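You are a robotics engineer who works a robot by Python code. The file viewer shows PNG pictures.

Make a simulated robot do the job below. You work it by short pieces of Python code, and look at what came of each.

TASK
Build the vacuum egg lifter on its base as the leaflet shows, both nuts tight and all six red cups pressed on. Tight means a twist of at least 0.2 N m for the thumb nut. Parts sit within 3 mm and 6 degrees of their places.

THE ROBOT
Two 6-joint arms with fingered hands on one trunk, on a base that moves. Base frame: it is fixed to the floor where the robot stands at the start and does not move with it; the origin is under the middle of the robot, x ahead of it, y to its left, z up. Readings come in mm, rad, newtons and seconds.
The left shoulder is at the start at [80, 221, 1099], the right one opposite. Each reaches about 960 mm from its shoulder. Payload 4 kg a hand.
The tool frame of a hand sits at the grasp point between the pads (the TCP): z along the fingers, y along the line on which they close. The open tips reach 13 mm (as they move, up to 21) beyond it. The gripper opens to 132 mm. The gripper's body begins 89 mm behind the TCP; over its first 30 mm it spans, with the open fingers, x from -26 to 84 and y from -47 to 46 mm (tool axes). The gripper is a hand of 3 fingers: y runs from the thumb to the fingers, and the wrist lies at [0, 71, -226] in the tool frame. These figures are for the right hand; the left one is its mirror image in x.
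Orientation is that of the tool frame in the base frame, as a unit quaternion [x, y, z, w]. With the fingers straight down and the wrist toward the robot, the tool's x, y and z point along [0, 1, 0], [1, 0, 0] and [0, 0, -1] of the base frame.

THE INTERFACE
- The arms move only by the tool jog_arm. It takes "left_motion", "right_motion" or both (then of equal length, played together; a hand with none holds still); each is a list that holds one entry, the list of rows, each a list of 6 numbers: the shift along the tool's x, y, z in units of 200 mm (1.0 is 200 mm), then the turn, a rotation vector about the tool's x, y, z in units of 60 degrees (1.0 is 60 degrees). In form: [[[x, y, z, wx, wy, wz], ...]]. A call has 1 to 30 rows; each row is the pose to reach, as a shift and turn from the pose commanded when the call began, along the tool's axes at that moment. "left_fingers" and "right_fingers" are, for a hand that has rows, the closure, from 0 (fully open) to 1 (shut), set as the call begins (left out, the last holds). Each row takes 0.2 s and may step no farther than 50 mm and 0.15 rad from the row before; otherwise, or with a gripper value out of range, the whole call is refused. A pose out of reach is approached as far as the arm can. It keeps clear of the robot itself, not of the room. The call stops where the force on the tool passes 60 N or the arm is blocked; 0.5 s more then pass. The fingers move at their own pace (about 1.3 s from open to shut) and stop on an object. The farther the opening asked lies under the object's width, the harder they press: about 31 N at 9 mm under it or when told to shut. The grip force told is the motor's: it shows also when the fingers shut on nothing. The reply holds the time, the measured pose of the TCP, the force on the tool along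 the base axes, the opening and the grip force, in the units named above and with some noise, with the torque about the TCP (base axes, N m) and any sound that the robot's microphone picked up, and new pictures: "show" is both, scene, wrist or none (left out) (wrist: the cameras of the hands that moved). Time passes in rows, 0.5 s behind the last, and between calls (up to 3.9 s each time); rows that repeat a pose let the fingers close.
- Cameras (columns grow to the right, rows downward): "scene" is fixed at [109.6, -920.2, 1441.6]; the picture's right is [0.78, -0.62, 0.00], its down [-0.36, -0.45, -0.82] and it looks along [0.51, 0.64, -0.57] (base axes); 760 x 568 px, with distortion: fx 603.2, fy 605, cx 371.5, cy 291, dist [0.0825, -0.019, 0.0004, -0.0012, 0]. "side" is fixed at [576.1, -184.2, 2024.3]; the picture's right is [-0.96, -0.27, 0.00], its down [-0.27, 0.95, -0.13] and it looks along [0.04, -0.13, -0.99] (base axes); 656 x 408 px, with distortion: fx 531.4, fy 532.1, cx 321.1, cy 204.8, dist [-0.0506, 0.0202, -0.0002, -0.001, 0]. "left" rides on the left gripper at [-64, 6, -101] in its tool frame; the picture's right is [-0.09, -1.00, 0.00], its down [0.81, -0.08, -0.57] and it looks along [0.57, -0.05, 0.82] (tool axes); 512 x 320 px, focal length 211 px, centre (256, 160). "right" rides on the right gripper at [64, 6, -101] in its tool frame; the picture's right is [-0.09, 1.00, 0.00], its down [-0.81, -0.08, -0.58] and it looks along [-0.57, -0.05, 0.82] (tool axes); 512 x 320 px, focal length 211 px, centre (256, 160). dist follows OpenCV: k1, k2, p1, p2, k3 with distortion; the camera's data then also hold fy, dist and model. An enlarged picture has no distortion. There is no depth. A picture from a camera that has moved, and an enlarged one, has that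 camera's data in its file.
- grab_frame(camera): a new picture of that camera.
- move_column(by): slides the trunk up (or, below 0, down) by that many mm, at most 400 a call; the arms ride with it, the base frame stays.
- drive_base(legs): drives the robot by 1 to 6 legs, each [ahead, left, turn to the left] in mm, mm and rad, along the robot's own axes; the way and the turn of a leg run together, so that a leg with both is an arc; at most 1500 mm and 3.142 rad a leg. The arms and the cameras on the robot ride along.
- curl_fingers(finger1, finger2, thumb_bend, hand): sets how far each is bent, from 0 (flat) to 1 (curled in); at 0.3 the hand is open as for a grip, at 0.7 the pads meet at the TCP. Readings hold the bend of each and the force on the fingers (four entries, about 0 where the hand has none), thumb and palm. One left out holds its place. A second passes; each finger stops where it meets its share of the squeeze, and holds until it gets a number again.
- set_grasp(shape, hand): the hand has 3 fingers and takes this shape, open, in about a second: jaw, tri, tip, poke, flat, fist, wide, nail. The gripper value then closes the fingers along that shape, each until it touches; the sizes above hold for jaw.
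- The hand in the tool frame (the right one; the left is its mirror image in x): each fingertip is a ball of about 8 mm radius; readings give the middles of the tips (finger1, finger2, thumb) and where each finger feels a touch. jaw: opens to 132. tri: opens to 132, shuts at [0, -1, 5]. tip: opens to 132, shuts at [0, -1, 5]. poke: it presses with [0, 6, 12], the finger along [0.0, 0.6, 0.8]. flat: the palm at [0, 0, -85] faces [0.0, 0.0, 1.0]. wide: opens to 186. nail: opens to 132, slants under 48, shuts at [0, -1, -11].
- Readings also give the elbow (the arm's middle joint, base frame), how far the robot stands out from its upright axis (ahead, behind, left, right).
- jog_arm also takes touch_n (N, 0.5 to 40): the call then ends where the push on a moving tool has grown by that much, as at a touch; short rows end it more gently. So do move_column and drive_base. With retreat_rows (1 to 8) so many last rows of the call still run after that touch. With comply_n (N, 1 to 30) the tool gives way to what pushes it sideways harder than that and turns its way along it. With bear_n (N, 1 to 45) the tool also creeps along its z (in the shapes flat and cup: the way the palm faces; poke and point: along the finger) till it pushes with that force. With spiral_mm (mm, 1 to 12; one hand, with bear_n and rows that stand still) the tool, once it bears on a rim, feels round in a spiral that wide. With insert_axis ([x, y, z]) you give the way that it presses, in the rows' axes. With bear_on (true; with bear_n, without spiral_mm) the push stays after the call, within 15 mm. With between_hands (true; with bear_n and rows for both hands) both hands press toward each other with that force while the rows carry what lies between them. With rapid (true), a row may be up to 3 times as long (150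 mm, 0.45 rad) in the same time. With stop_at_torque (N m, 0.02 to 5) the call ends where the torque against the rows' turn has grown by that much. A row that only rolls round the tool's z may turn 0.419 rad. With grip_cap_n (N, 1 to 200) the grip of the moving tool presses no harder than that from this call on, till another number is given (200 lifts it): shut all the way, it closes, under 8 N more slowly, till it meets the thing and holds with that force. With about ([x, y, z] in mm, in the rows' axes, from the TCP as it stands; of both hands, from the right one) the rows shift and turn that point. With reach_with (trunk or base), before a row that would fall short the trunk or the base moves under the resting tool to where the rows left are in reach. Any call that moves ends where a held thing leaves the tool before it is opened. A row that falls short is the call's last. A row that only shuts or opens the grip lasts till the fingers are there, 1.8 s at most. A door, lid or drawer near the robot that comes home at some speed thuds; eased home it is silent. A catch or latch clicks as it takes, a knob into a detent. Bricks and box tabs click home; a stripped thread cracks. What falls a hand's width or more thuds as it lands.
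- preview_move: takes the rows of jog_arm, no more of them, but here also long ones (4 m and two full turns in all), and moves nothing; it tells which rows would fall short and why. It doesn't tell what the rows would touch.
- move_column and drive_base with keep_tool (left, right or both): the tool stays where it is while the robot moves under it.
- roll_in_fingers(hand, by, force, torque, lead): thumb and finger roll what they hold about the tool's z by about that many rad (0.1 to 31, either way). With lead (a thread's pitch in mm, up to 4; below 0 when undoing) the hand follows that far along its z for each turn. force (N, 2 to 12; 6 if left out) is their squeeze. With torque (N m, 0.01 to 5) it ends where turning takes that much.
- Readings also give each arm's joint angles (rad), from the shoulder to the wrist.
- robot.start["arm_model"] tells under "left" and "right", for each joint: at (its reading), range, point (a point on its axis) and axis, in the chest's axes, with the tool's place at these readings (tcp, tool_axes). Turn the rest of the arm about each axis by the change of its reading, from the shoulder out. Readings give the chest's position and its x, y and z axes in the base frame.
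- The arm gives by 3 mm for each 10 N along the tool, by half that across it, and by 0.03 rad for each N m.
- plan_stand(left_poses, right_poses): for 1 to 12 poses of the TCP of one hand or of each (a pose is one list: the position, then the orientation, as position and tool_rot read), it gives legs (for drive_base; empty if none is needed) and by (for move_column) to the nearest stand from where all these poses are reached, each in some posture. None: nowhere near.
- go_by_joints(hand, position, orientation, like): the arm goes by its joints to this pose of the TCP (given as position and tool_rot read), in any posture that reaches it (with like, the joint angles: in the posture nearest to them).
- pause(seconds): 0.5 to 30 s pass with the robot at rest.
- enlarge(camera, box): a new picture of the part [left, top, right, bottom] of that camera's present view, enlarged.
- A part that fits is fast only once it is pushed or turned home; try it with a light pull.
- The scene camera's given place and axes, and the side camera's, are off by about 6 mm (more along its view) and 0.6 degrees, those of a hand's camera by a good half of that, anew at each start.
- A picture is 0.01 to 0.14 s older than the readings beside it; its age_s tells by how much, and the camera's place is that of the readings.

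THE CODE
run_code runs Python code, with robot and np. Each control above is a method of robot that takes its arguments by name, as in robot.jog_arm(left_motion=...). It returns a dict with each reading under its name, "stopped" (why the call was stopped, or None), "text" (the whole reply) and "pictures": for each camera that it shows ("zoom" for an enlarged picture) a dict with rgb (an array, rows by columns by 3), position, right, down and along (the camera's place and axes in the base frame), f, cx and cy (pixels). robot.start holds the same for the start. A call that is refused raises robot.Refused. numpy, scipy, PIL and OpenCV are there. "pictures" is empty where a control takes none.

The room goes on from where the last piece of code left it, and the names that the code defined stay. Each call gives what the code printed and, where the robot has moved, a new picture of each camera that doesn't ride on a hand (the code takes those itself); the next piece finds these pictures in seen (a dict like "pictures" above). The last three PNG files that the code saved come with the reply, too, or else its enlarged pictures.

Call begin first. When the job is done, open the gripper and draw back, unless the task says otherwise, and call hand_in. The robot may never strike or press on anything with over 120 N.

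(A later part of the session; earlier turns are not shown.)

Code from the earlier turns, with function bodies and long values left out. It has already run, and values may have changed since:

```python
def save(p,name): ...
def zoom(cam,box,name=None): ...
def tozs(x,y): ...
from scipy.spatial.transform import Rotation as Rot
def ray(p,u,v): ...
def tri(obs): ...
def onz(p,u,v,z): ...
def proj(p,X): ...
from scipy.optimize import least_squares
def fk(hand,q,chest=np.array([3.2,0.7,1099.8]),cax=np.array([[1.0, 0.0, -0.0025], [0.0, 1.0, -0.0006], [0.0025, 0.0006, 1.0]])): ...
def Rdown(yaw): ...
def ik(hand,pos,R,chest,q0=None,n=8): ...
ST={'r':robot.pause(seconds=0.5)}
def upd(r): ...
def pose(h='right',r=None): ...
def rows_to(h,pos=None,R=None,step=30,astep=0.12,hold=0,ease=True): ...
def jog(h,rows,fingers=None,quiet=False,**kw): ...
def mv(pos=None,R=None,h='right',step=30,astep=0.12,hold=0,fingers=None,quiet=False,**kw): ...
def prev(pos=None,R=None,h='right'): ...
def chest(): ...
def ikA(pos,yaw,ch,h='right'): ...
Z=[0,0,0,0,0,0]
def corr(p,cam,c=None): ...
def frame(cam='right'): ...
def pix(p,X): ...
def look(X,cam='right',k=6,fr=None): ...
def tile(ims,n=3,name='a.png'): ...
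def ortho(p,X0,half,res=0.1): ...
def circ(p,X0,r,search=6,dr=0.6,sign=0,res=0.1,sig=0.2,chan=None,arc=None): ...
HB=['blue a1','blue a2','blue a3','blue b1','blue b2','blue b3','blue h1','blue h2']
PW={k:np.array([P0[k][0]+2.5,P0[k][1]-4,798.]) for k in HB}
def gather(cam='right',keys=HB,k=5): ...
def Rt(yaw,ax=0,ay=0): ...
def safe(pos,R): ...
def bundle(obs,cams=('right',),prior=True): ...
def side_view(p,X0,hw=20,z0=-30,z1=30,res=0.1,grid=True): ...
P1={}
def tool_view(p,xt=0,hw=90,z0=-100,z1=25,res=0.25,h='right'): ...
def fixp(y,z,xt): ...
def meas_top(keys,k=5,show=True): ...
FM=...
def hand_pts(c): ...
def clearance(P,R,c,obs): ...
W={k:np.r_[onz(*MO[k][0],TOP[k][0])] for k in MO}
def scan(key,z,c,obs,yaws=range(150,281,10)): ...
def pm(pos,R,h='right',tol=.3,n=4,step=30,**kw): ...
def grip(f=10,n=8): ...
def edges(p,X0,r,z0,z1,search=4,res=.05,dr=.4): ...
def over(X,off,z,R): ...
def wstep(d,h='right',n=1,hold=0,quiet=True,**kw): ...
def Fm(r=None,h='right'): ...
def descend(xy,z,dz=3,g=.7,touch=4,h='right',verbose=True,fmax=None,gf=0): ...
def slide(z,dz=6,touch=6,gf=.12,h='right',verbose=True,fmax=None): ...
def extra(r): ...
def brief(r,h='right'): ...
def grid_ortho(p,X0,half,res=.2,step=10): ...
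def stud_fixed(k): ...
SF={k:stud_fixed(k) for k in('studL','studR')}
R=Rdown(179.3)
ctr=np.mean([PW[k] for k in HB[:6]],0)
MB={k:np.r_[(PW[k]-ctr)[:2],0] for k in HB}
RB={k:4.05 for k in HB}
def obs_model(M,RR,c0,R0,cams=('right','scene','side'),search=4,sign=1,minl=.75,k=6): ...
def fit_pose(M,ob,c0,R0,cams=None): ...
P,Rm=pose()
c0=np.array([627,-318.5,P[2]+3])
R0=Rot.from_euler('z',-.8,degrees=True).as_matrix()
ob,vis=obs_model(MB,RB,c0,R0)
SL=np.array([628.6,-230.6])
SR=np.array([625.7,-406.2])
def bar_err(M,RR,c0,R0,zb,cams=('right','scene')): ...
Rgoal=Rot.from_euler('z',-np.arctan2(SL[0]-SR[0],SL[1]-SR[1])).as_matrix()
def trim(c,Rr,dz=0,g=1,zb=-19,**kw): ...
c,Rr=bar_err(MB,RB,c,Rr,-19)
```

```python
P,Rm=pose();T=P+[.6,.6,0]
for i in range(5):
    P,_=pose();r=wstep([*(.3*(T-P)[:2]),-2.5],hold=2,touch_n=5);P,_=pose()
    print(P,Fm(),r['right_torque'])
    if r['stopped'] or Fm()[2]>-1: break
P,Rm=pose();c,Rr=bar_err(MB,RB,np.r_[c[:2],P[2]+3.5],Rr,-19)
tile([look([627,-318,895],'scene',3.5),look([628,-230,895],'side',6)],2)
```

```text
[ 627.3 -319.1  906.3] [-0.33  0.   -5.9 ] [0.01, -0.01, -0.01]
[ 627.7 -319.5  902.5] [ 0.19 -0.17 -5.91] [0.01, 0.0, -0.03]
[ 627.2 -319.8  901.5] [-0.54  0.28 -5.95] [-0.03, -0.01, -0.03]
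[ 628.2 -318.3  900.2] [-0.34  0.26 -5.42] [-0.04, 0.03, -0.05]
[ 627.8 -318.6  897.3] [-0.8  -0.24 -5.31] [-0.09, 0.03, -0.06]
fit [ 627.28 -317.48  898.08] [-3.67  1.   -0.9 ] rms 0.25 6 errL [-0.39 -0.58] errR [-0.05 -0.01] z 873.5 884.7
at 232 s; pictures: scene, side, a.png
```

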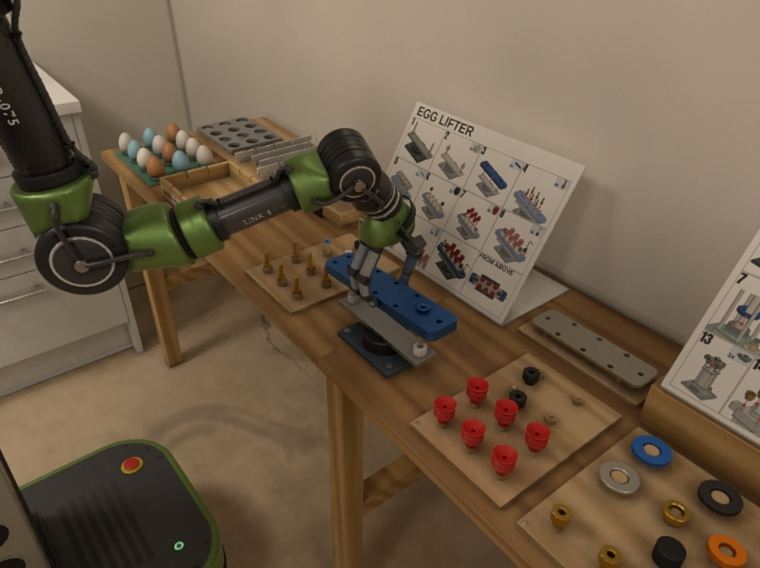

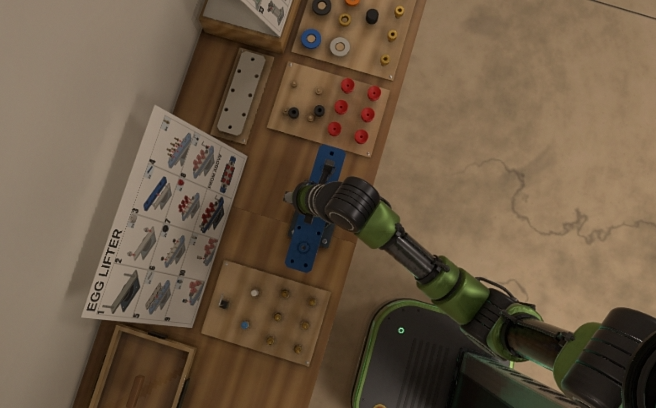

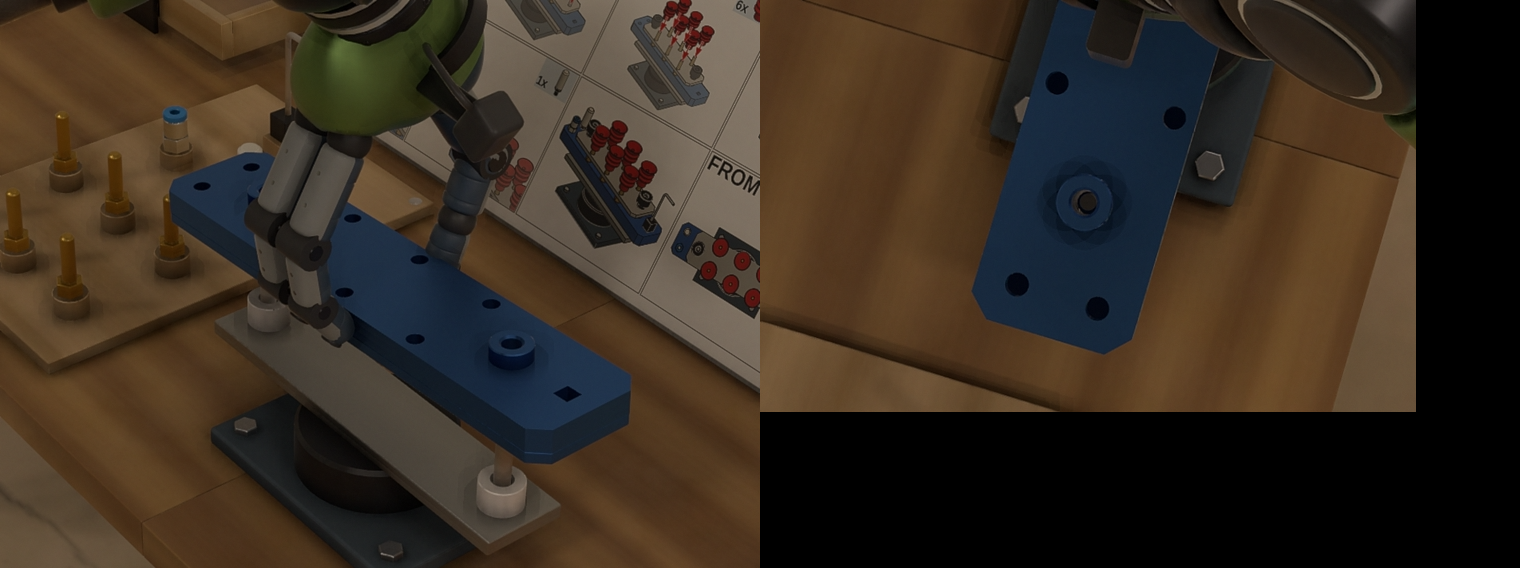

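```python
c,Rr=bar_err(MB,RB,c,Rr,-19)
for cams in(['right'],['scene']):
    bar_err(MB,RB,c,Rr,-19,cams)
e=edges(look([625.7,-406.2,850],'scene'),[625.7,-406.2,850],4,843,855);print(e['X'],e['rt'],e['r'])
X=c+Rr@[0,-87.7,8];z=look(X,'scene');cc=circ(z,X,4.5,3,sign=1);print(cc['X'],cc['r'],cc['inl'])
tile([z,cc['vis'],e['vis']],3)
```

```text
fit [ 627.17 -317.21  897.19] [-3.24 -0.06 -1.09] rms 0.04 6 errL [ 0.25 -0.14] errR [-0.2   0.37] z 873.3 883.2
fit [ 627.18 -317.21  897.18] [-3.23 -0.03 -1.1 ] rms 0.04 6 errL [ 0.25 -0.14] errR [-0.21  0.38] z 873.3 883.2
fit [ 628.26 -317.27  898.2 ] [-3.24 -0.56 -1.11] rms 0.00 1 errL [ 1.58 -0.21] errR [0.98 0.31] z 874.3 884.2
[ 625.17 -405.67  850.  ] [ 0.71 -0.71  0.  ] 4.0
[ 627.09 -404.    910.14] 4.445758236584665 0.6555555555555556
at 232 s; pictures: none, as the robot has not moved
```

```python
def wturn(deg,d=(0,0,0),h='right',hold=2,n=1,**kw):
    P,Rm=pose(h);w=Rm.T@np.array(deg,float)/60;v=Rm.T@np.array(d,float)/200
    rows=[list(np.r_[v,w]*k/n) for k in range(1,n+1)]
    return jog(h,rows+[rows[-1]]*hold,quiet=True,**kw)
r=wturn([0,0,-.4],[-.5,0,0]);print(pose()[0],Fm(),r['right_torque'])
c,Rr=bar_err(MB,RB,c,Rr,-19,['right'])
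r=wturn([1.5,0,0],[0,0,0]);print(pose()[0],Fm(),r['right_torque'])
c,Rr=bar_err(MB,RB,c,Rr,-19,['right'])
tile([look([627,-318,895],'scene',3.5),frame()],2)
```

```text
[ 627.5 -317.7  895.4] [-0.18 -0.79 -5.57] [-0.05, 0.04, -0.04]
fit [ 628.   -318.21  897.74] [-0.38 -0.16 -1.1 ] rms 0.04 6 errL [ 1.14 -0.05] errR [0.66 0.18] z 878.2 879.3
[ 627.7 -317.9  895.6] [-0.76 -1.39 -5.61] [-0.06, 0.03, -0.03]
fit [ 627.23 -317.64  897.83] [ 0.32  0.19 -1.14] rms 0.23 9 errL [0.32 0.75] errR [-0.28  0.99] z 879.3 878.3
at 234 s; pictures: scene, side, a.png
```

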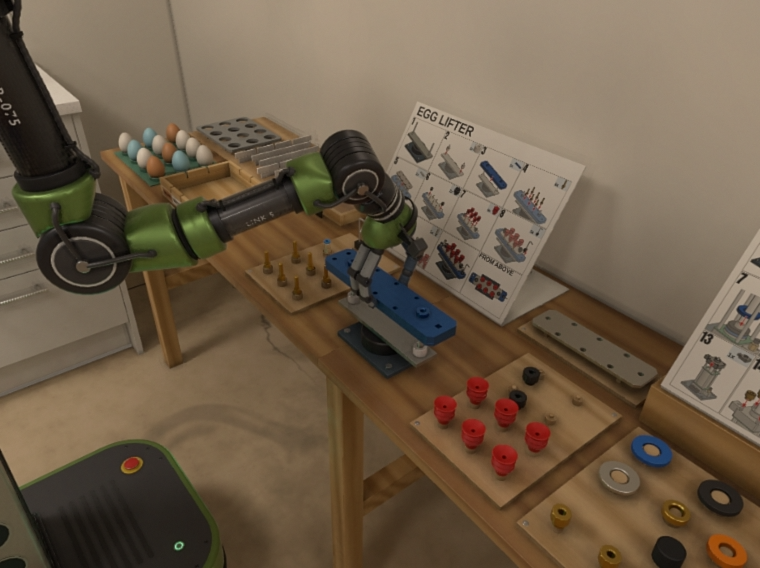

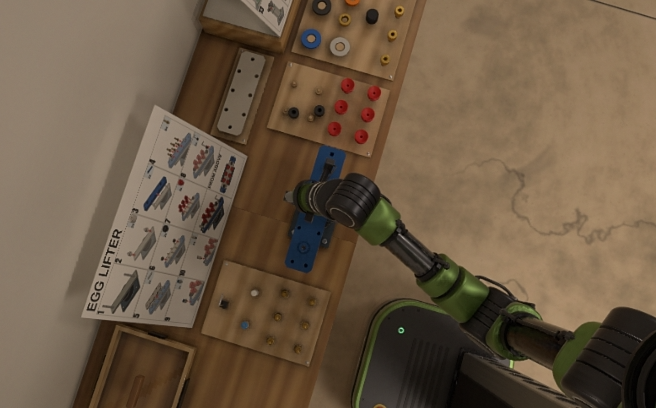

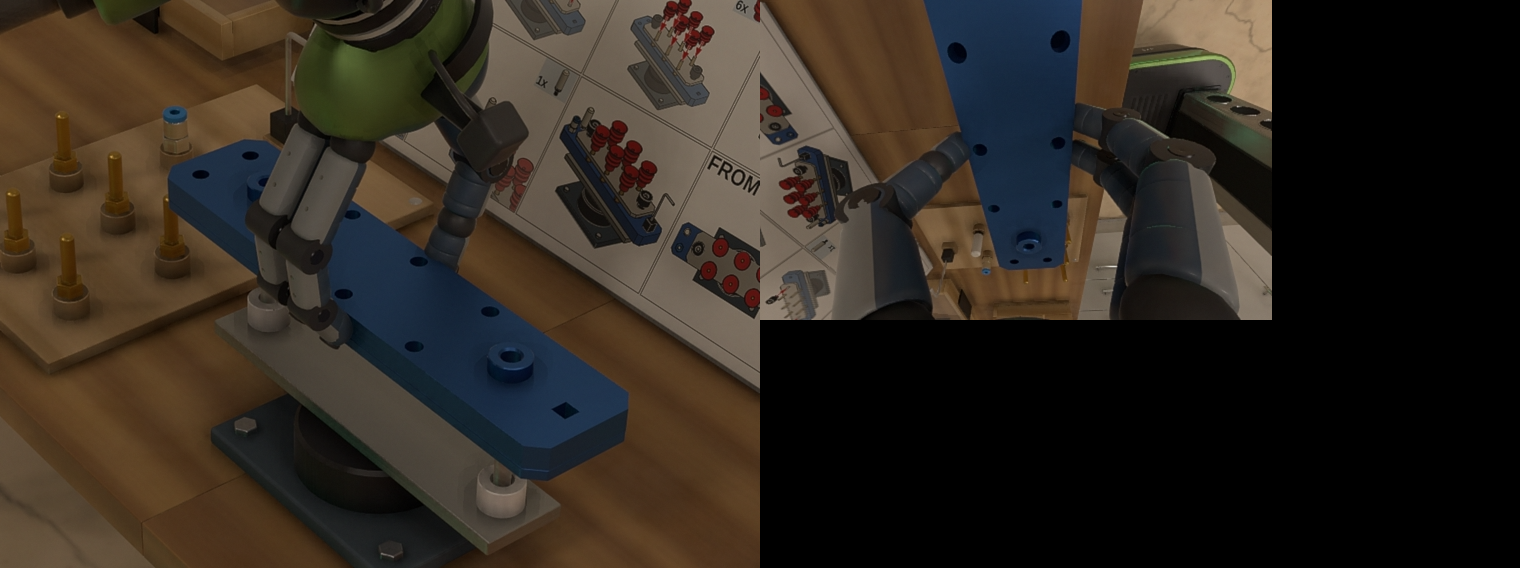

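```python
for i in range(16):
    P,_=pose();f=Fm();tq=ST['r']['right_torque']
    r=wturn([0,0,np.clip(tq[2]*2,-.2,.2)],[*np.clip(.12*f[:2],-.6,.6),-4],n=2,touch_n=8);P,_=pose()
    print(P,Fm(),r['right_torque'])
    if r['stopped'] or Fm()[2]>0 or P[2]<850: break
c,Rr=bar_err(MB,RB,np.r_[c[:2],P[2]+2.5],Rr,-19,['right'])
tile([look([627,-318,855],'scene',3.5),frame()],2)
```

```text
[ 626.9 -318.   891. ] [ 0.21 -1.23 -6.28] [0.0, -0.03, -0.06]
[ 626.8 -319.   887.3] [-0.64 -0.4  -6.3 ] [0.01, -0.01, 0.04]
[ 627.  -318.6  883.1] [-0.17  0.22 -6.31] [0.03, 0.03, 0.02]
[ 627.1 -319.4  880.3] [-0.69 -0.66 -6.26] [0.0, 0.01, 0.0]
[ 626.1 -318.8  877.7] [-2.39 -2.33 -0.61] [0.04, 0.07, 0.11]
[ 626.9 -319.7  871.6] [-0.83 -0.94 -5.37] [-0.02, 0.0, 0.07]
[ 626.4 -319.5  866.6] [-1.23 -0.62 -5.67] [0.0, 0.0, -0.03]
[ 626.6 -319.9  862.2] [-0.54 -0.23 -5.68] [-0.04, -0.04, -0.01]
[ 626.9 -318.9  859.3] [-0.87 -0.5  -5.97] [-0.02, -0.03, -0.06]
[ 626.5 -319.1  855.4] [-0.42 -0.89 -5.36] [-0.02, -0.02, -0.05]
[ 626.7 -318.4  854.4] [-1.13 -0.32 -2.02] [-0.02, -0.04, 0.0]
r t246 p [ 626.8 -318.6  854.3] yaw 178.9 z [   -3    25 -1000] F [-1.04, 0.08, 5.82] w 53.8 g 29.9 STOP:stopped in row 4 (right hand): the force on the tool changed by as much as was asked; the commanded pose now lies on the row's lin 
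[ 626.8 -318.6  854.3] [-1.04  0.08  5.82] [-0.02, -0.03, -0.06]
fit [ 627.05 -319.46  855.6 ] [ 0.43  0.51 -1.21] rms 0.05 8 errL [ 0.14 -1.03] errR [-0.68 -0.79] z 837.3 835.9
at 246 s; pictures: scene, side, a.png
```

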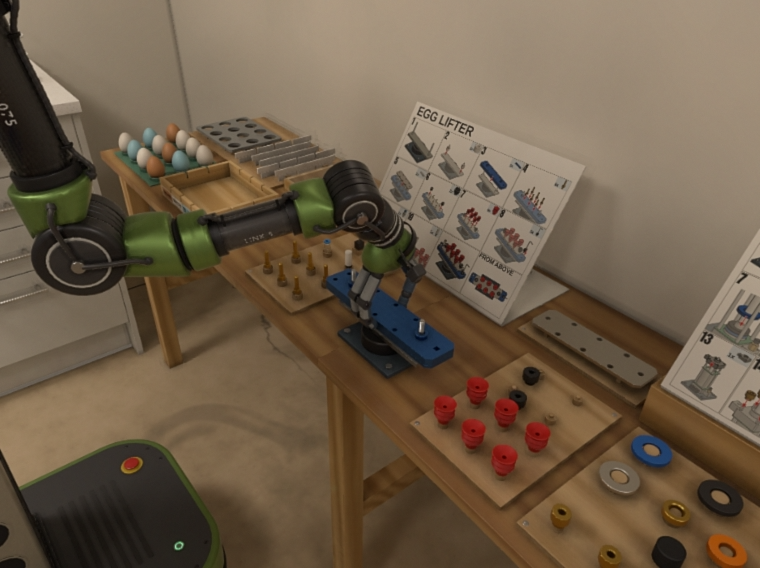

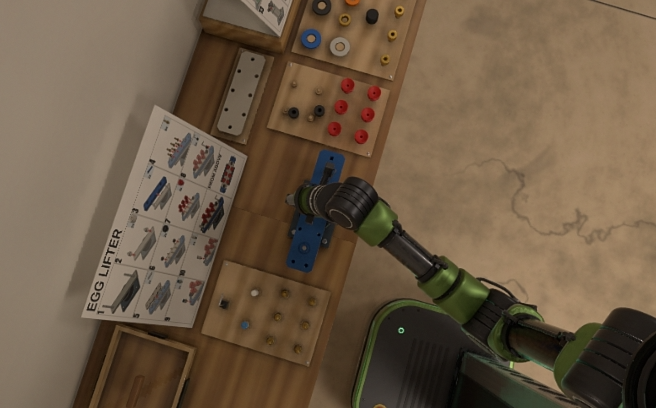

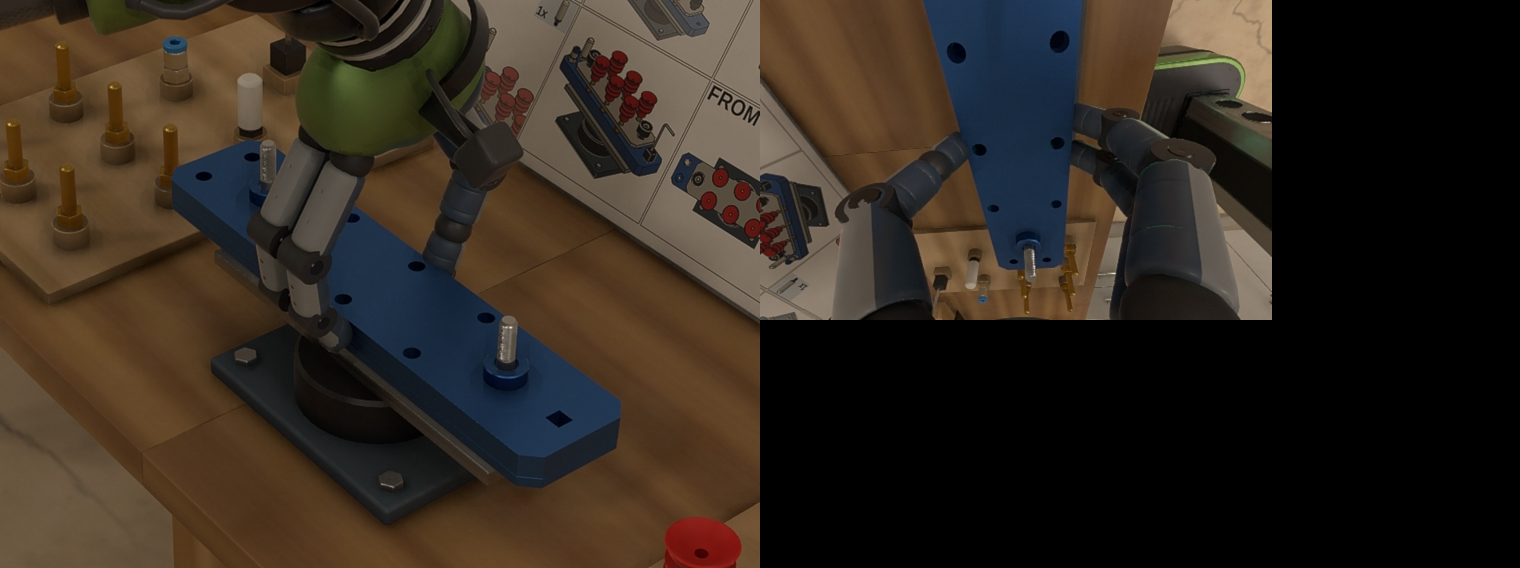

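```python
wstep([0,0,1.5]);jog('right',[Z]*3,fingers=.45)
P,_=pose();mv([P[0],P[1],925],step=15)
mv([627,-330,930],Rdown(210))
def ftest(d,n):
    out=[]
    for i in range(n):
        P0_,_=pose();wstep(d,hold=1);out.append(pose()[0]-P0_)
    print(d,'\n',np.array(out).T)
ftest([0,.3,0],6);ftest([0,-.3,0],6);ftest([.3,0,0],6);ftest([-.3,0,0],6);ftest([0,0,-1],6);ftest([0,0,0],3)
```

```text
r t248 p [ 626.8 -318.4  854.9] yaw 178.9 z [   -3    25 -1000] F [-0.21, 0.09, -1.31] w 72.6 g 0.1  
r t250 p [ 627.5 -317.9  924.5] yaw 178.9 z [   -3    25 -1000] F [0.0, -1.0, 0.3] w 72.6 g 0.0  
r t251 p [ 625.4 -332.   930.7] yaw 210.1 z [    2    -1 -1000] F [0.1, -0.7, -0.5] w 72.6 g 0.2  
[0, 0.3, 0] 
 [[ 0.   0.9 -0.4 -0.1  0.1 -0.6]
 [ 0.1  0.9  0.1  0.1  0.4  1.5]
 [ 0.2 -1.9 -0.4 -0.1  0.2  2.8]]
[0, -0.3, 0] 
 [[ 1.5 -0.5  0.  -0.5  0.   0. ]
 [ 0.  -0.4  0.  -1.8 -0.1  0.1]
 [-2.7  0.2  0.   1.5  0.   0. ]]
[0.3, 0, 0] 
 [[ 0.   0.9  0.1  0.  -0.1  0.9]
 [ 0.  -0.5  0.  -0.1  0.1  0.6]
 [ 0.  -1.3  0.1 -0.1  0.   0.8]]
[-0.3, 0, 0] 
 [[ 0.1 -0.1 -0.2 -0.2 -0.2 -0.7]
 [ 0.3  0.  -1.4 -0.1 -0.3  0.5]
 [-0.2  0.  -0.6  0.1  0.2  0.2]]
[0, 0, -1] 
 [[ 1.6 -1.4  0.8 -1.1  0.2  0.2]
 [ 1.1  0.9 -2.   1.2  0.1  0.5]
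 [-0.1 -2.8  0.1 -1.  -1.  -0.2]]
[0, 0, 0] 
 [[ 0.   0.   0. ]
 [-0.1  0.   0. ]
 [ 0.   0.   0. ]]
at 269 s; pictures: scene, side
```

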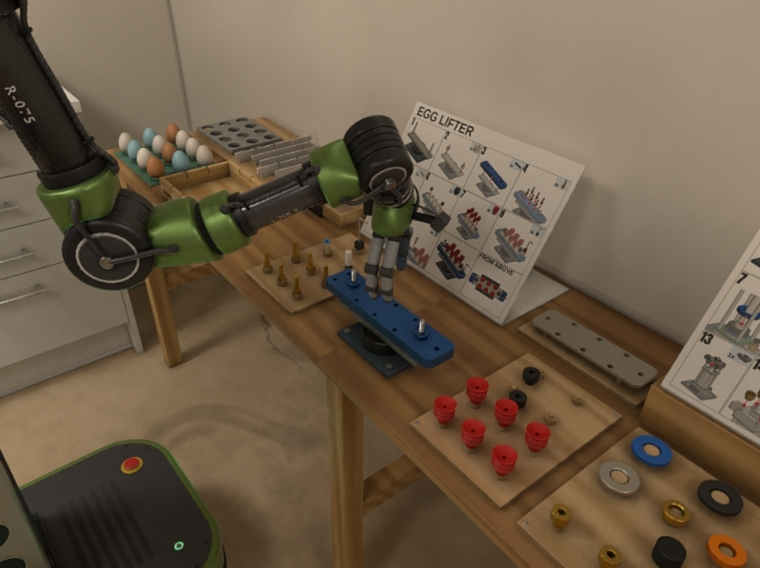

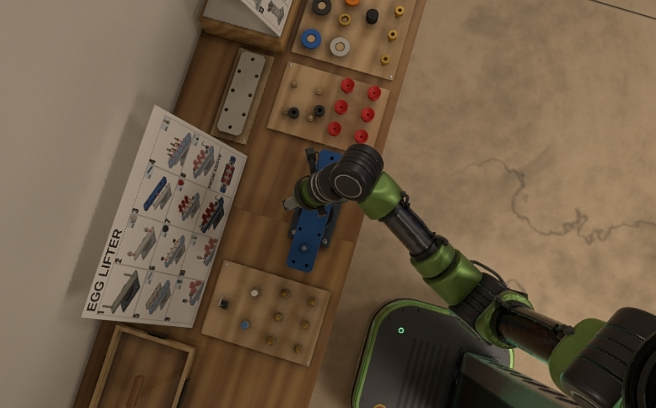

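```python
cB=np.array([627.1,-318.6,855.8]);RBb=Rgoal.copy()
HW={k:cB+RBb@MB[k] for k in HB}
fr=frame();z0=look(HW['blue a2'],k=5,fr=fr)
box=None
u,v=pix(fr,HW['blue a2']);box=[round(u-51),round(v-32),round(u+51),round(v+32)]
zref=corr(zoom('right',box),'right')
def true_off():
    z=dict(zref);z['rgb']=zoom('right',box)['rgb']
    return -circ(z,HW['blue a2'],4.05,7,dr=.2,sign=1)['X']
def ftest2(d,n):
    out=[];a=true_off()
    for i in range(n):
        P0_,_=pose();wstep(d,hold=1);b=true_off();out.append(np.r_[pose()[0]-P0_,(b-a)[:2]]);a=b
    print(d,'\n',np.array(out).T)
ftest2([0,.3,0],7);ftest2([0,-.3,0],7);ftest2([.3,0,0],7);ftest2([-.3,0,0],7)
save(zref,'a.png')
```

```text
[0, 0.3, 0] 
 [[-1.    0.1  -1.   -0.1   0.    0.    0.  ]
 [-1.6   0.4   2.    0.2   0.    0.    0.  ]
 [-1.6   0.3   1.5   0.    0.    0.    0.  ]
 [ 0.39 -0.01 -0.53 -0.13 -0.02  0.01  0.  ]
 [ 0.01  0.48  0.86  0.19 -0.02  0.   -0.  ]]
[0, -0.3, 0] 
 [[ 0.    0.    0.    1.4   0.    0.4  -0.1 ]
 [ 0.    0.    0.   -1.1   0.7  -2.5   0.  ]
 [ 0.    0.    0.   -1.2   0.    0.8  -0.2 ]
 [ 0.   -0.   -0.    0.46 -0.12 -0.15 -0.08]
 [-0.    0.   -0.   -1.25 -0.03 -0.67 -0.1 ]]
[0.3, 0, 0] 
 [[ 1.7   0.   -0.6   0.    1.5   0.    0.  ]
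 [ 0.1  -0.1   2.2   0.1  -1.9   0.    0.  ]
 [-0.6   0.1  -0.9   0.    1.1   0.    0.  ]
 [ 0.82  0.05  0.94  0.11  0.54  0.03 -0.  ]
 [-0.18  0.    0.73  0.1   0.18  0.03 -0.02]]
[-0.3, 0, 0] 
 [[-0.4  -0.1   0.    0.   -0.5  -0.1  -1.9 ]
 [-0.5   0.    0.    0.    0.6   0.   -0.2 ]
 [ 0.2   0.    0.    0.    0.3  -0.1   0.1 ]
 [-0.41 -0.17  0.02  0.01 -1.22 -0.12 -0.22]
 [-0.31 -0.06  0.02 -0.01  0.29 -0.02 -0.71]]
at 283 s; pictures: scene, side, a.png
```

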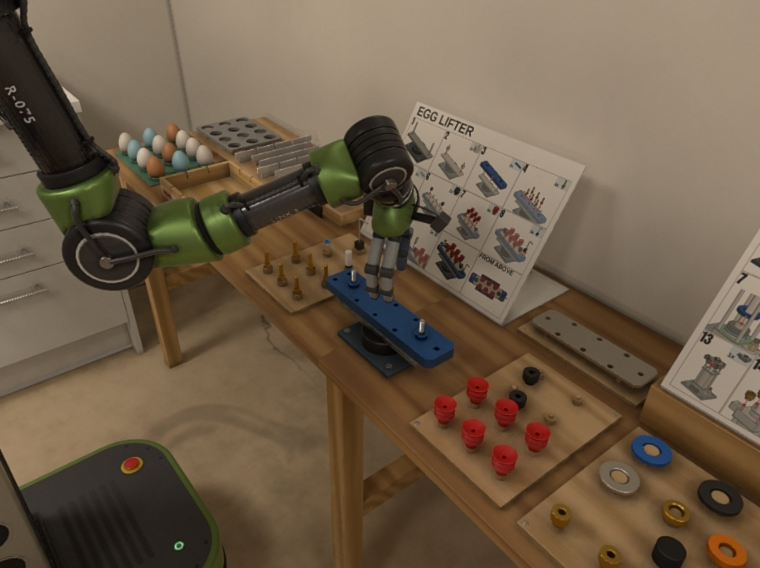

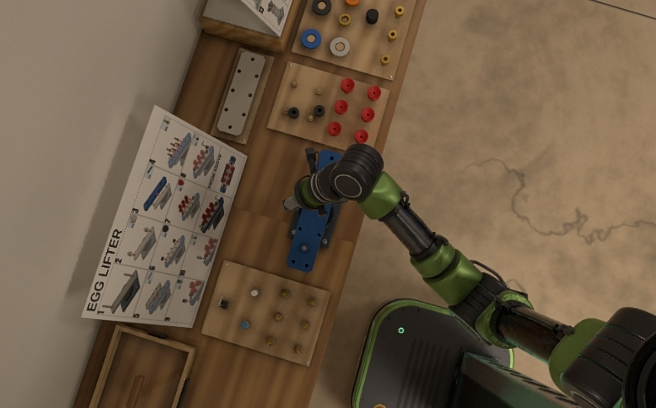

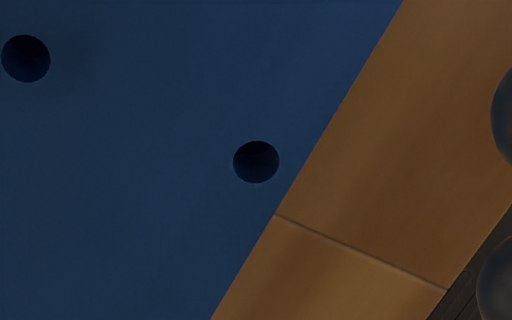

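```python
def rpose(h='right',r=None):
    r=r or ST['r']; return np.array(r[h+'_position'],float),Rot.from_quat(r[h+'_tool_rot']).as_matrix()
CMD={h:rpose(h) for h in('left','right')};NK={'left':1,'right':1}
def pose(h='right',r=None): return CMD[h][0].copy(),CMD[h][1].copy()
def blend(h,r,g):
    p,R=CMD[h];pr,Rr=rpose(h,r)
    CMD[h]=(p+g*(pr-p),R@Rot.from_rotvec(g*Rot.from_matrix(R.T@Rr).as_rotvec()).as_matrix())
def resync(r):
    upd(r)
    for h in CMD: CMD[h]=rpose(h,r);NK[h]=1
    return r
SPECIAL=('comply_n','bear_n','spiral_mm','reach_with','about','retreat_rows')
def jog(h,rows,fingers=None,quiet=False,**kw):
    a={h+'_motion':[[list(map(float,x)) for x in rows]]}
    if fingers is not None: a[h+'_fingers']=float(fingers)
    r=upd(robot.jog_arm(**a,**kw));p,R=CMD[h];x=np.array(rows[-1],float)
    if r['stopped'] or any(k in kw for k in SPECIAL): CMD[h]=rpose(h,r);NK[h]=1
    else:
        CMD[h]=(p+R@x[:3]*200,R@Rot.from_rotvec(x[3:]*np.pi/3).as_matrix())
        if np.abs(x).max()>0:
            if np.linalg.norm(rpose(h,r)[0]-CMD[h][0])>5: print('far off the command',rpose(h,r)[0]-CMD[h][0]);NK[h]=0
            if np.linalg.norm(x[:3])*200>80: NK[h]=min(NK[h],2)
            NK[h]+=1;blend(h,r,max(1/NK[h],.2))
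    if not quiet or r['stopped']: brief(r,h)
    return r
# fixed camera mount
ms=[]
for i in range(8):
    wturn([0,0,1 if i%2 else -1],hold=1);P,Rm=rpose();p=robot.grab_frame(camera='right')['pictures']['right']
    ms.append(np.r_[Rm.T@(p['position']-P),Rot.from_matrix(Rm.T@np.stack([p['right'],p['down'],p['along']],1)).as_rotvec()])
MNT=np.mean(ms,0);print(MNT,np.std(ms,0)*[1,1,1,1e3,1e3,1e3])
_corr0=corr
def corr(p,cam,c=None):
    if cam=='right' and c is None:
        P,Rm=pose();Rc=Rm@Rot.from_rotvec(MNT[3:]).as_matrix();p=dict(p)
        p['position']=P+Rm@MNT[:3];p['right'],p['down'],p['along']=Rc[:,0],Rc[:,1],Rc[:,2]
    return _corr0(p,cam,c)
mv([627,-340,925],Rdown(215),fingers=.2,hold=2)
ob,vis=obs_model(MB,RB,cB,RBb)
for cams in(['right'],['scene','side']):
    c,Rr,e,n=fit_pose(MB,ob,cB,RBb,cams);print(cams,c,Rot.from_matrix(Rr).as_euler('xyz',degrees=True),e,n)
tile([grid_ortho(look(np.r_[P1[k][:2],811],'side'),np.r_[P1[k][:2],811],12,.05,100) for k in ['stem%d'%i for i in range(1,7)]],3)
```

```text
[  63.66    5.13 -100.36   -0.46   -0.51    1.61] [0.45 1.04 0.7  1.62 1.21 0.96]
r t289 p [ 627.   -340.1   924.94] yaw 215.0 z [    1     1 -1000] F [-0.47, 0.11, 0.04] w 106.4 g 0.0  
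['right'] [ 626.12 -318.51  856.38] [ 0.06  0.45 -1.25] 0.05484813608809712 8
['scene', 'side'] [ 626.71 -318.43  856.38] [ 0.29  0.37 -1.09] 0.18713414078235344 12
at 289 s; pictures: scene, side, a.png
```

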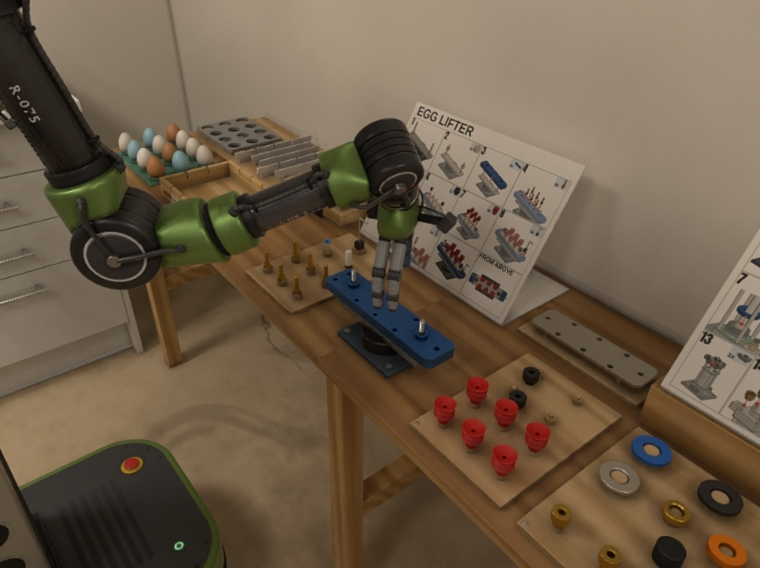

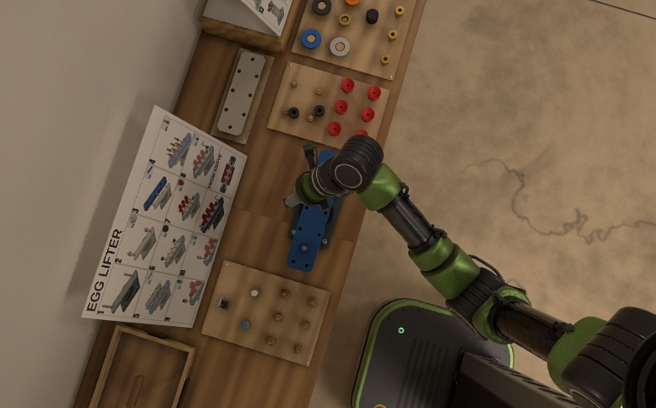

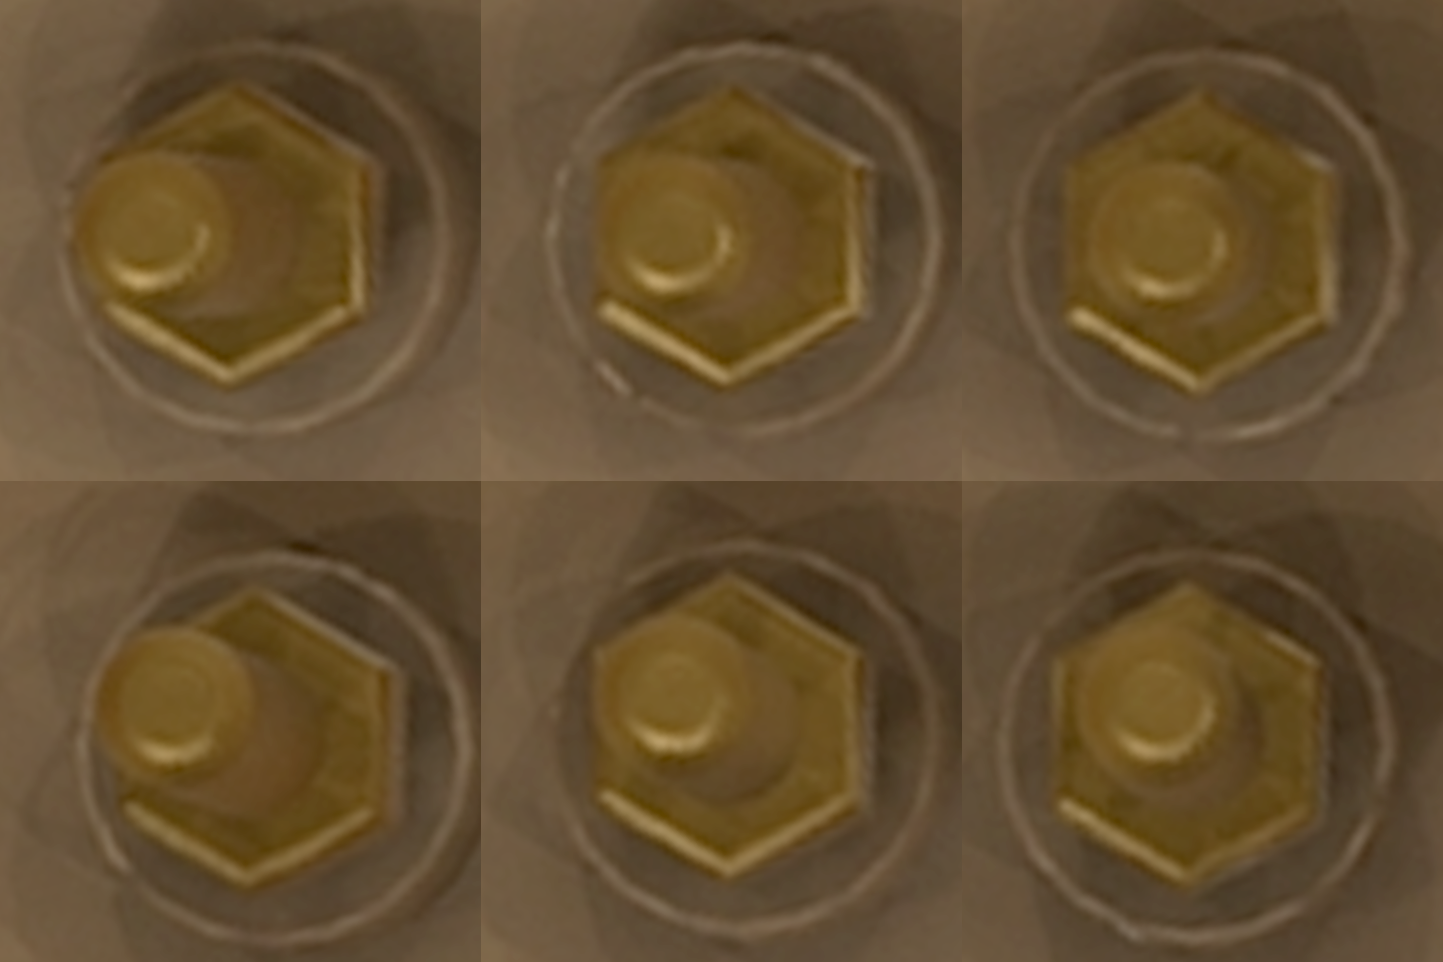

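```python
MNT[:3]=[63.9,5.6,-100.8]
cB=np.array([626.5,-318.5,856.3]);RBb=Rot.from_euler('z',-1.1,degrees=True).as_matrix()
HW={k:cB+RBb@MB[k] for k in HB}
CS=np.array([.5,.7,.85,.92,.98]);FM=np.vstack([FM,[8,27.2,-11.4,41.5,-42.6,-38,-40]])
r=resync(robot.drive_base(legs=[[0,70,0]],keep_tool='right'));brief(r);print(r['chest position'],r['stands out'])
OBT={}
for i in range(1,7):
    k='stem%d'%i;W[k]=P1[k].copy();OBT[k]=(*W[k][:2],3.8,838);OBT[k+'h']=(*W[k][:2],9.5,811)
OBT['sil']=(*P1['silencer'][:2],7,838);OBT['fit']=(*P1['fitting'][:2],7.5,826)
for i in range(1,7):
    k='stem%d'%i;o={a:b for a,b in OBT.items() if not a.startswith(k)};P=np.r_[W[k][:2],814]
    print(k,clearance(P,Rdown(209),.88,o),ikA(P,209,chest()),ikA(P+[0,0,120],209,chest()) is not None)
OBA={'studL':(*SL,4,888),'studR':(*SR,4,888),'bossL':(*SL,10,864.5),'bossR':(*SR,10,864.5)}
o=dict(OBA)
for k in ['blue b3','blue b2','blue b1','blue a3','blue a2','blue a1']:
    P=np.r_[HW[k][:2],868];print(k,[(y,clearance(P,Rdown(y),.88,o)) for y in(204,209,214)],ikA(P,209,chest()))
    o[k]=(*HW[k][:2],3.8,891.5)
```

```text
r t291 p [ 627.9 -338.6  923.6] yaw 215.1 z [    5     4 -1000] F [0.8, -0.6, -0.6] w 106.5 g 0.0  
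[127.3, 123.6, 1427.1] [572.0, 290.0, 567.0, 570.0]
stem1 (np.float64(18.0), 'stem2h') [-0.16 -0.16  0.    1.81  0.26 -1.    2.73] True
stem2 (np.float64(19.1), 'stem3h') [ 0.01 -0.18  0.    1.82  0.37 -1.05  2.54] True
stem3 (np.float64(24.1), 'stem6') [ 0.18 -0.17  0.    1.81  0.47 -1.12  2.36] True
stem4 (np.float64(14.6), 'stem1') [-0.13  0.01  0.    1.63  0.28 -1.    2.69] True
stem5 (np.float64(14.4), 'stem2') [ 0.01 -0.    0.    1.65  0.38 -1.05  2.54] True
stem6 (np.float64(13.9), 'sil') [ 0.16  0.01  0.    1.64  0.46 -1.1   2.39] True
blue b3 [(204, (np.float64(1.2), 'studR')), (209, (np.float64(-1.9), 'studR')), (214, (np.float64(-4.7), 'studR'))] [ 0.68  0.29  0.    1.43  0.64 -1.45  1.97]
blue b2 [(204, (np.float64(21.5), 'blue b3')), (209, (np.float64(19.4), 'blue b3')), (214, (np.float64(17.0), 'blue b3'))] [ 0.59  0.21  0.    1.54  0.62 -1.42  2.06]
blue b1 [(204, (np.float64(16.1), 'bossL')), (209, (np.float64(17.7), 'bossL')), (214, (np.float64(16.9), 'blue b2'))] [ 0.49  0.15  0.    1.63  0.58 -1.38  2.15]
blue a3 [(204, (np.float64(5.7), 'blue b3')), (209, (np.float64(8.6), 'blue b3')), (214, (np.float64(11.4), 'blue b3'))] [ 0.73  0.2   0.    1.56  0.65 -1.51  1.94]
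blue a2 [(204, (np.float64(5.7), 'blue b2')), (209, (np.float64(8.5), 'blue b2')), (214, (np.float64(11.4), 'blue b2'))] [ 0.64  0.12  0.    1.67  0.63 -1.48  2.03]
blue a1 [(204, (np.float64(5.7), 'blue b1')), (209, (np.float64(8.5), 'blue b1')), (214, (np.float64(6.2), 'studL'))] [ 0.54  0.04  0.    1.75  0.6  -1.43  2.12]
at 291 s; pictures: scene, side
```

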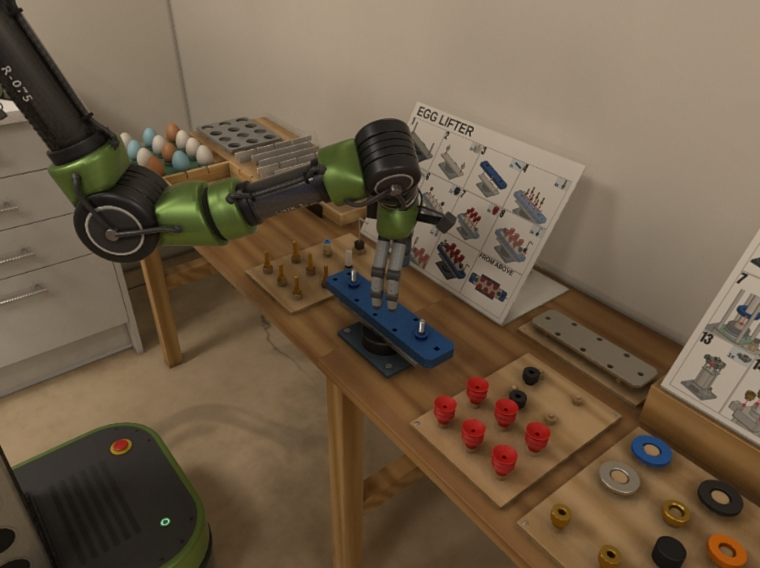

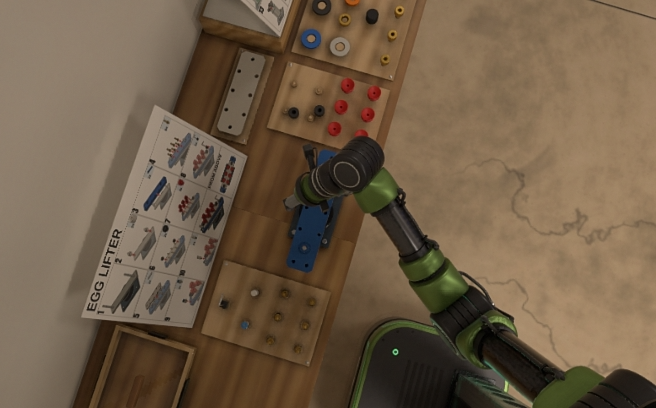

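```python
R=Rdown(209)
mv([600,-100,940],R,fingers=.82)
k='stem1'
mv(over(W[k],(-1.3,1.5),860,R),R)
mv(over(W[k],(-1.3,1.5),835,R),R,step=10,hold=1)
def tl(X,h='right'):
    P,Rm=pose(h);return Rm.T@(np.asarray(X)-P)
def meas_stem(X,ztop,zhex,show=True):
    a=look(np.r_[X[:2],(ztop+zhex)/2-3],k=3.5)
    e=edges(a,X,3.8,zhex+6,ztop-4,dr=.3)
    c=circ(a,np.r_[X[:2],ztop],2.1,3,dr=.4)
    print('shaft',e['X'],e['r'],'top',c['X'],round(c['r'],2),c['inl'])
    return a,e,c
a,e,c=meas_stem(W[k],838,811)
c2=circ(a,np.r_[W[k][:2],803],9.4,3,dr=.3);print(c2['X'],c2['r'],c2['inl'])
tile([a,e['vis'],c['vis'],c2['vis']],2)
```

```text
r t294 p [600.65 -99.9  939.55] yaw 209.0 z [    0    -2 -1000] F [0.0, -0.3, 0.4] w 24.3 g 0.0  
r t295 p [584.12 -11.68 860.53] yaw 209.0 z [    0    -1 -1000] F [-0.2, 0.1, 0.6] w 23.9 g 0.1  
r t296 p [584.18 -12.87 835.05] yaw 209.0 z [    0    -1 -1000] F [0.2, 0.7, 0.9] w 23.9 g 0.0  
shaft [583.9  -12.01 838.13] 3.625 top [583.76 -11.73 838.  ] 2.51 0.6111111111111112
[583.48 -11.65 803.  ] 9.102589434971145 0.7555555555555555
at 296 s; pictures: scene, side, a.png
```

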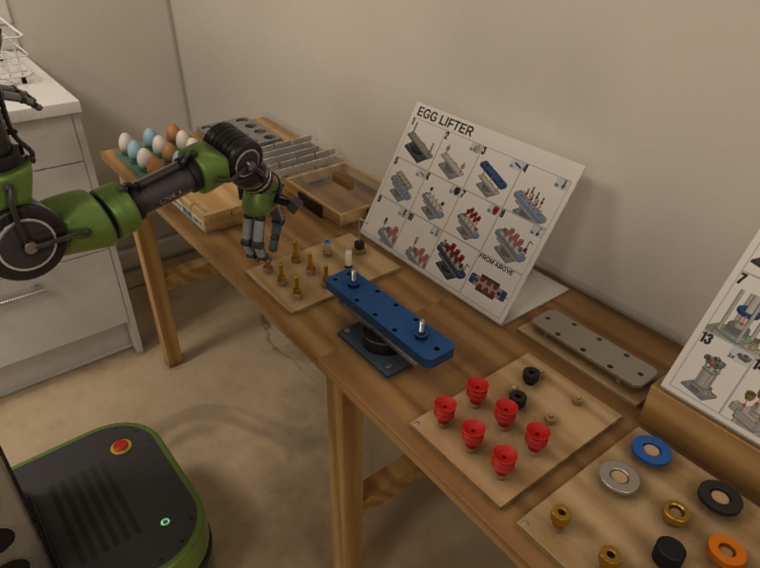

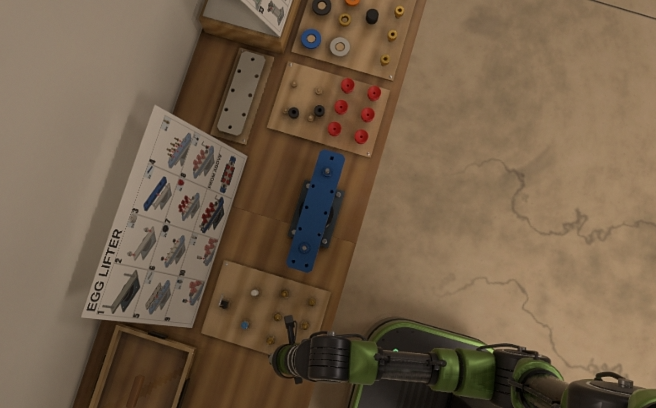

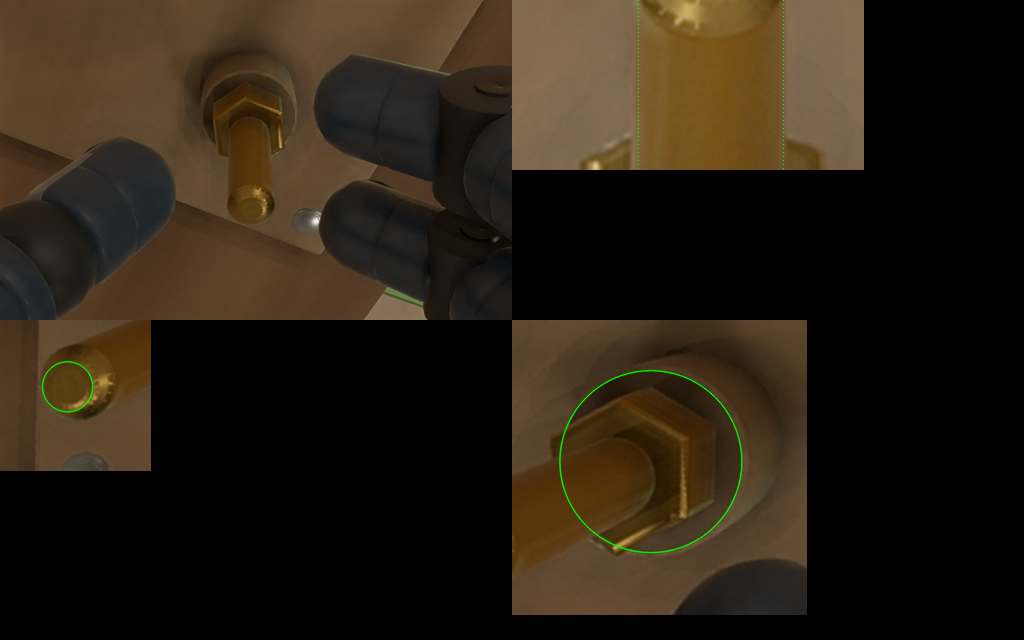

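```python
W[k]=np.array([583.7,-11.7,838])
mv(over(W[k],(-1.3,1.5),813.2,R),R,step=8,hold=1,touch_n=4)
r=grip(5,12)
P,Rm=pose()
tile([look(np.r_[W[k][:2],818],k=3.5),look(np.r_[W[k][:2],815],'scene')],2)
```

```text
r t298 p [585.59 -12.07 813.34] yaw 209.0 z [    0     1 -1000] F [0.2, -0.8, -0.3] w 23.9 g 0.1  
r t301 p [585.59 -12.07 813.34] yaw 209.0 z [    0     1 -1000] F [-0.03, 0.03, 0.49] w 3.6 g 4.3  
[[11.4, 3.4, 4.1], [-11.3, 12.2, 4.6], [-0.3, -11.1, 4.2]] [0.1, 3.0, 0.0, 0.0, 3.5, 0.0] [('right_touch', [None, [-9.8, 7.1, 7.1], [-2.7, -6.4, 7.4]])]
at 301 s; pictures: scene, side, a.png
```

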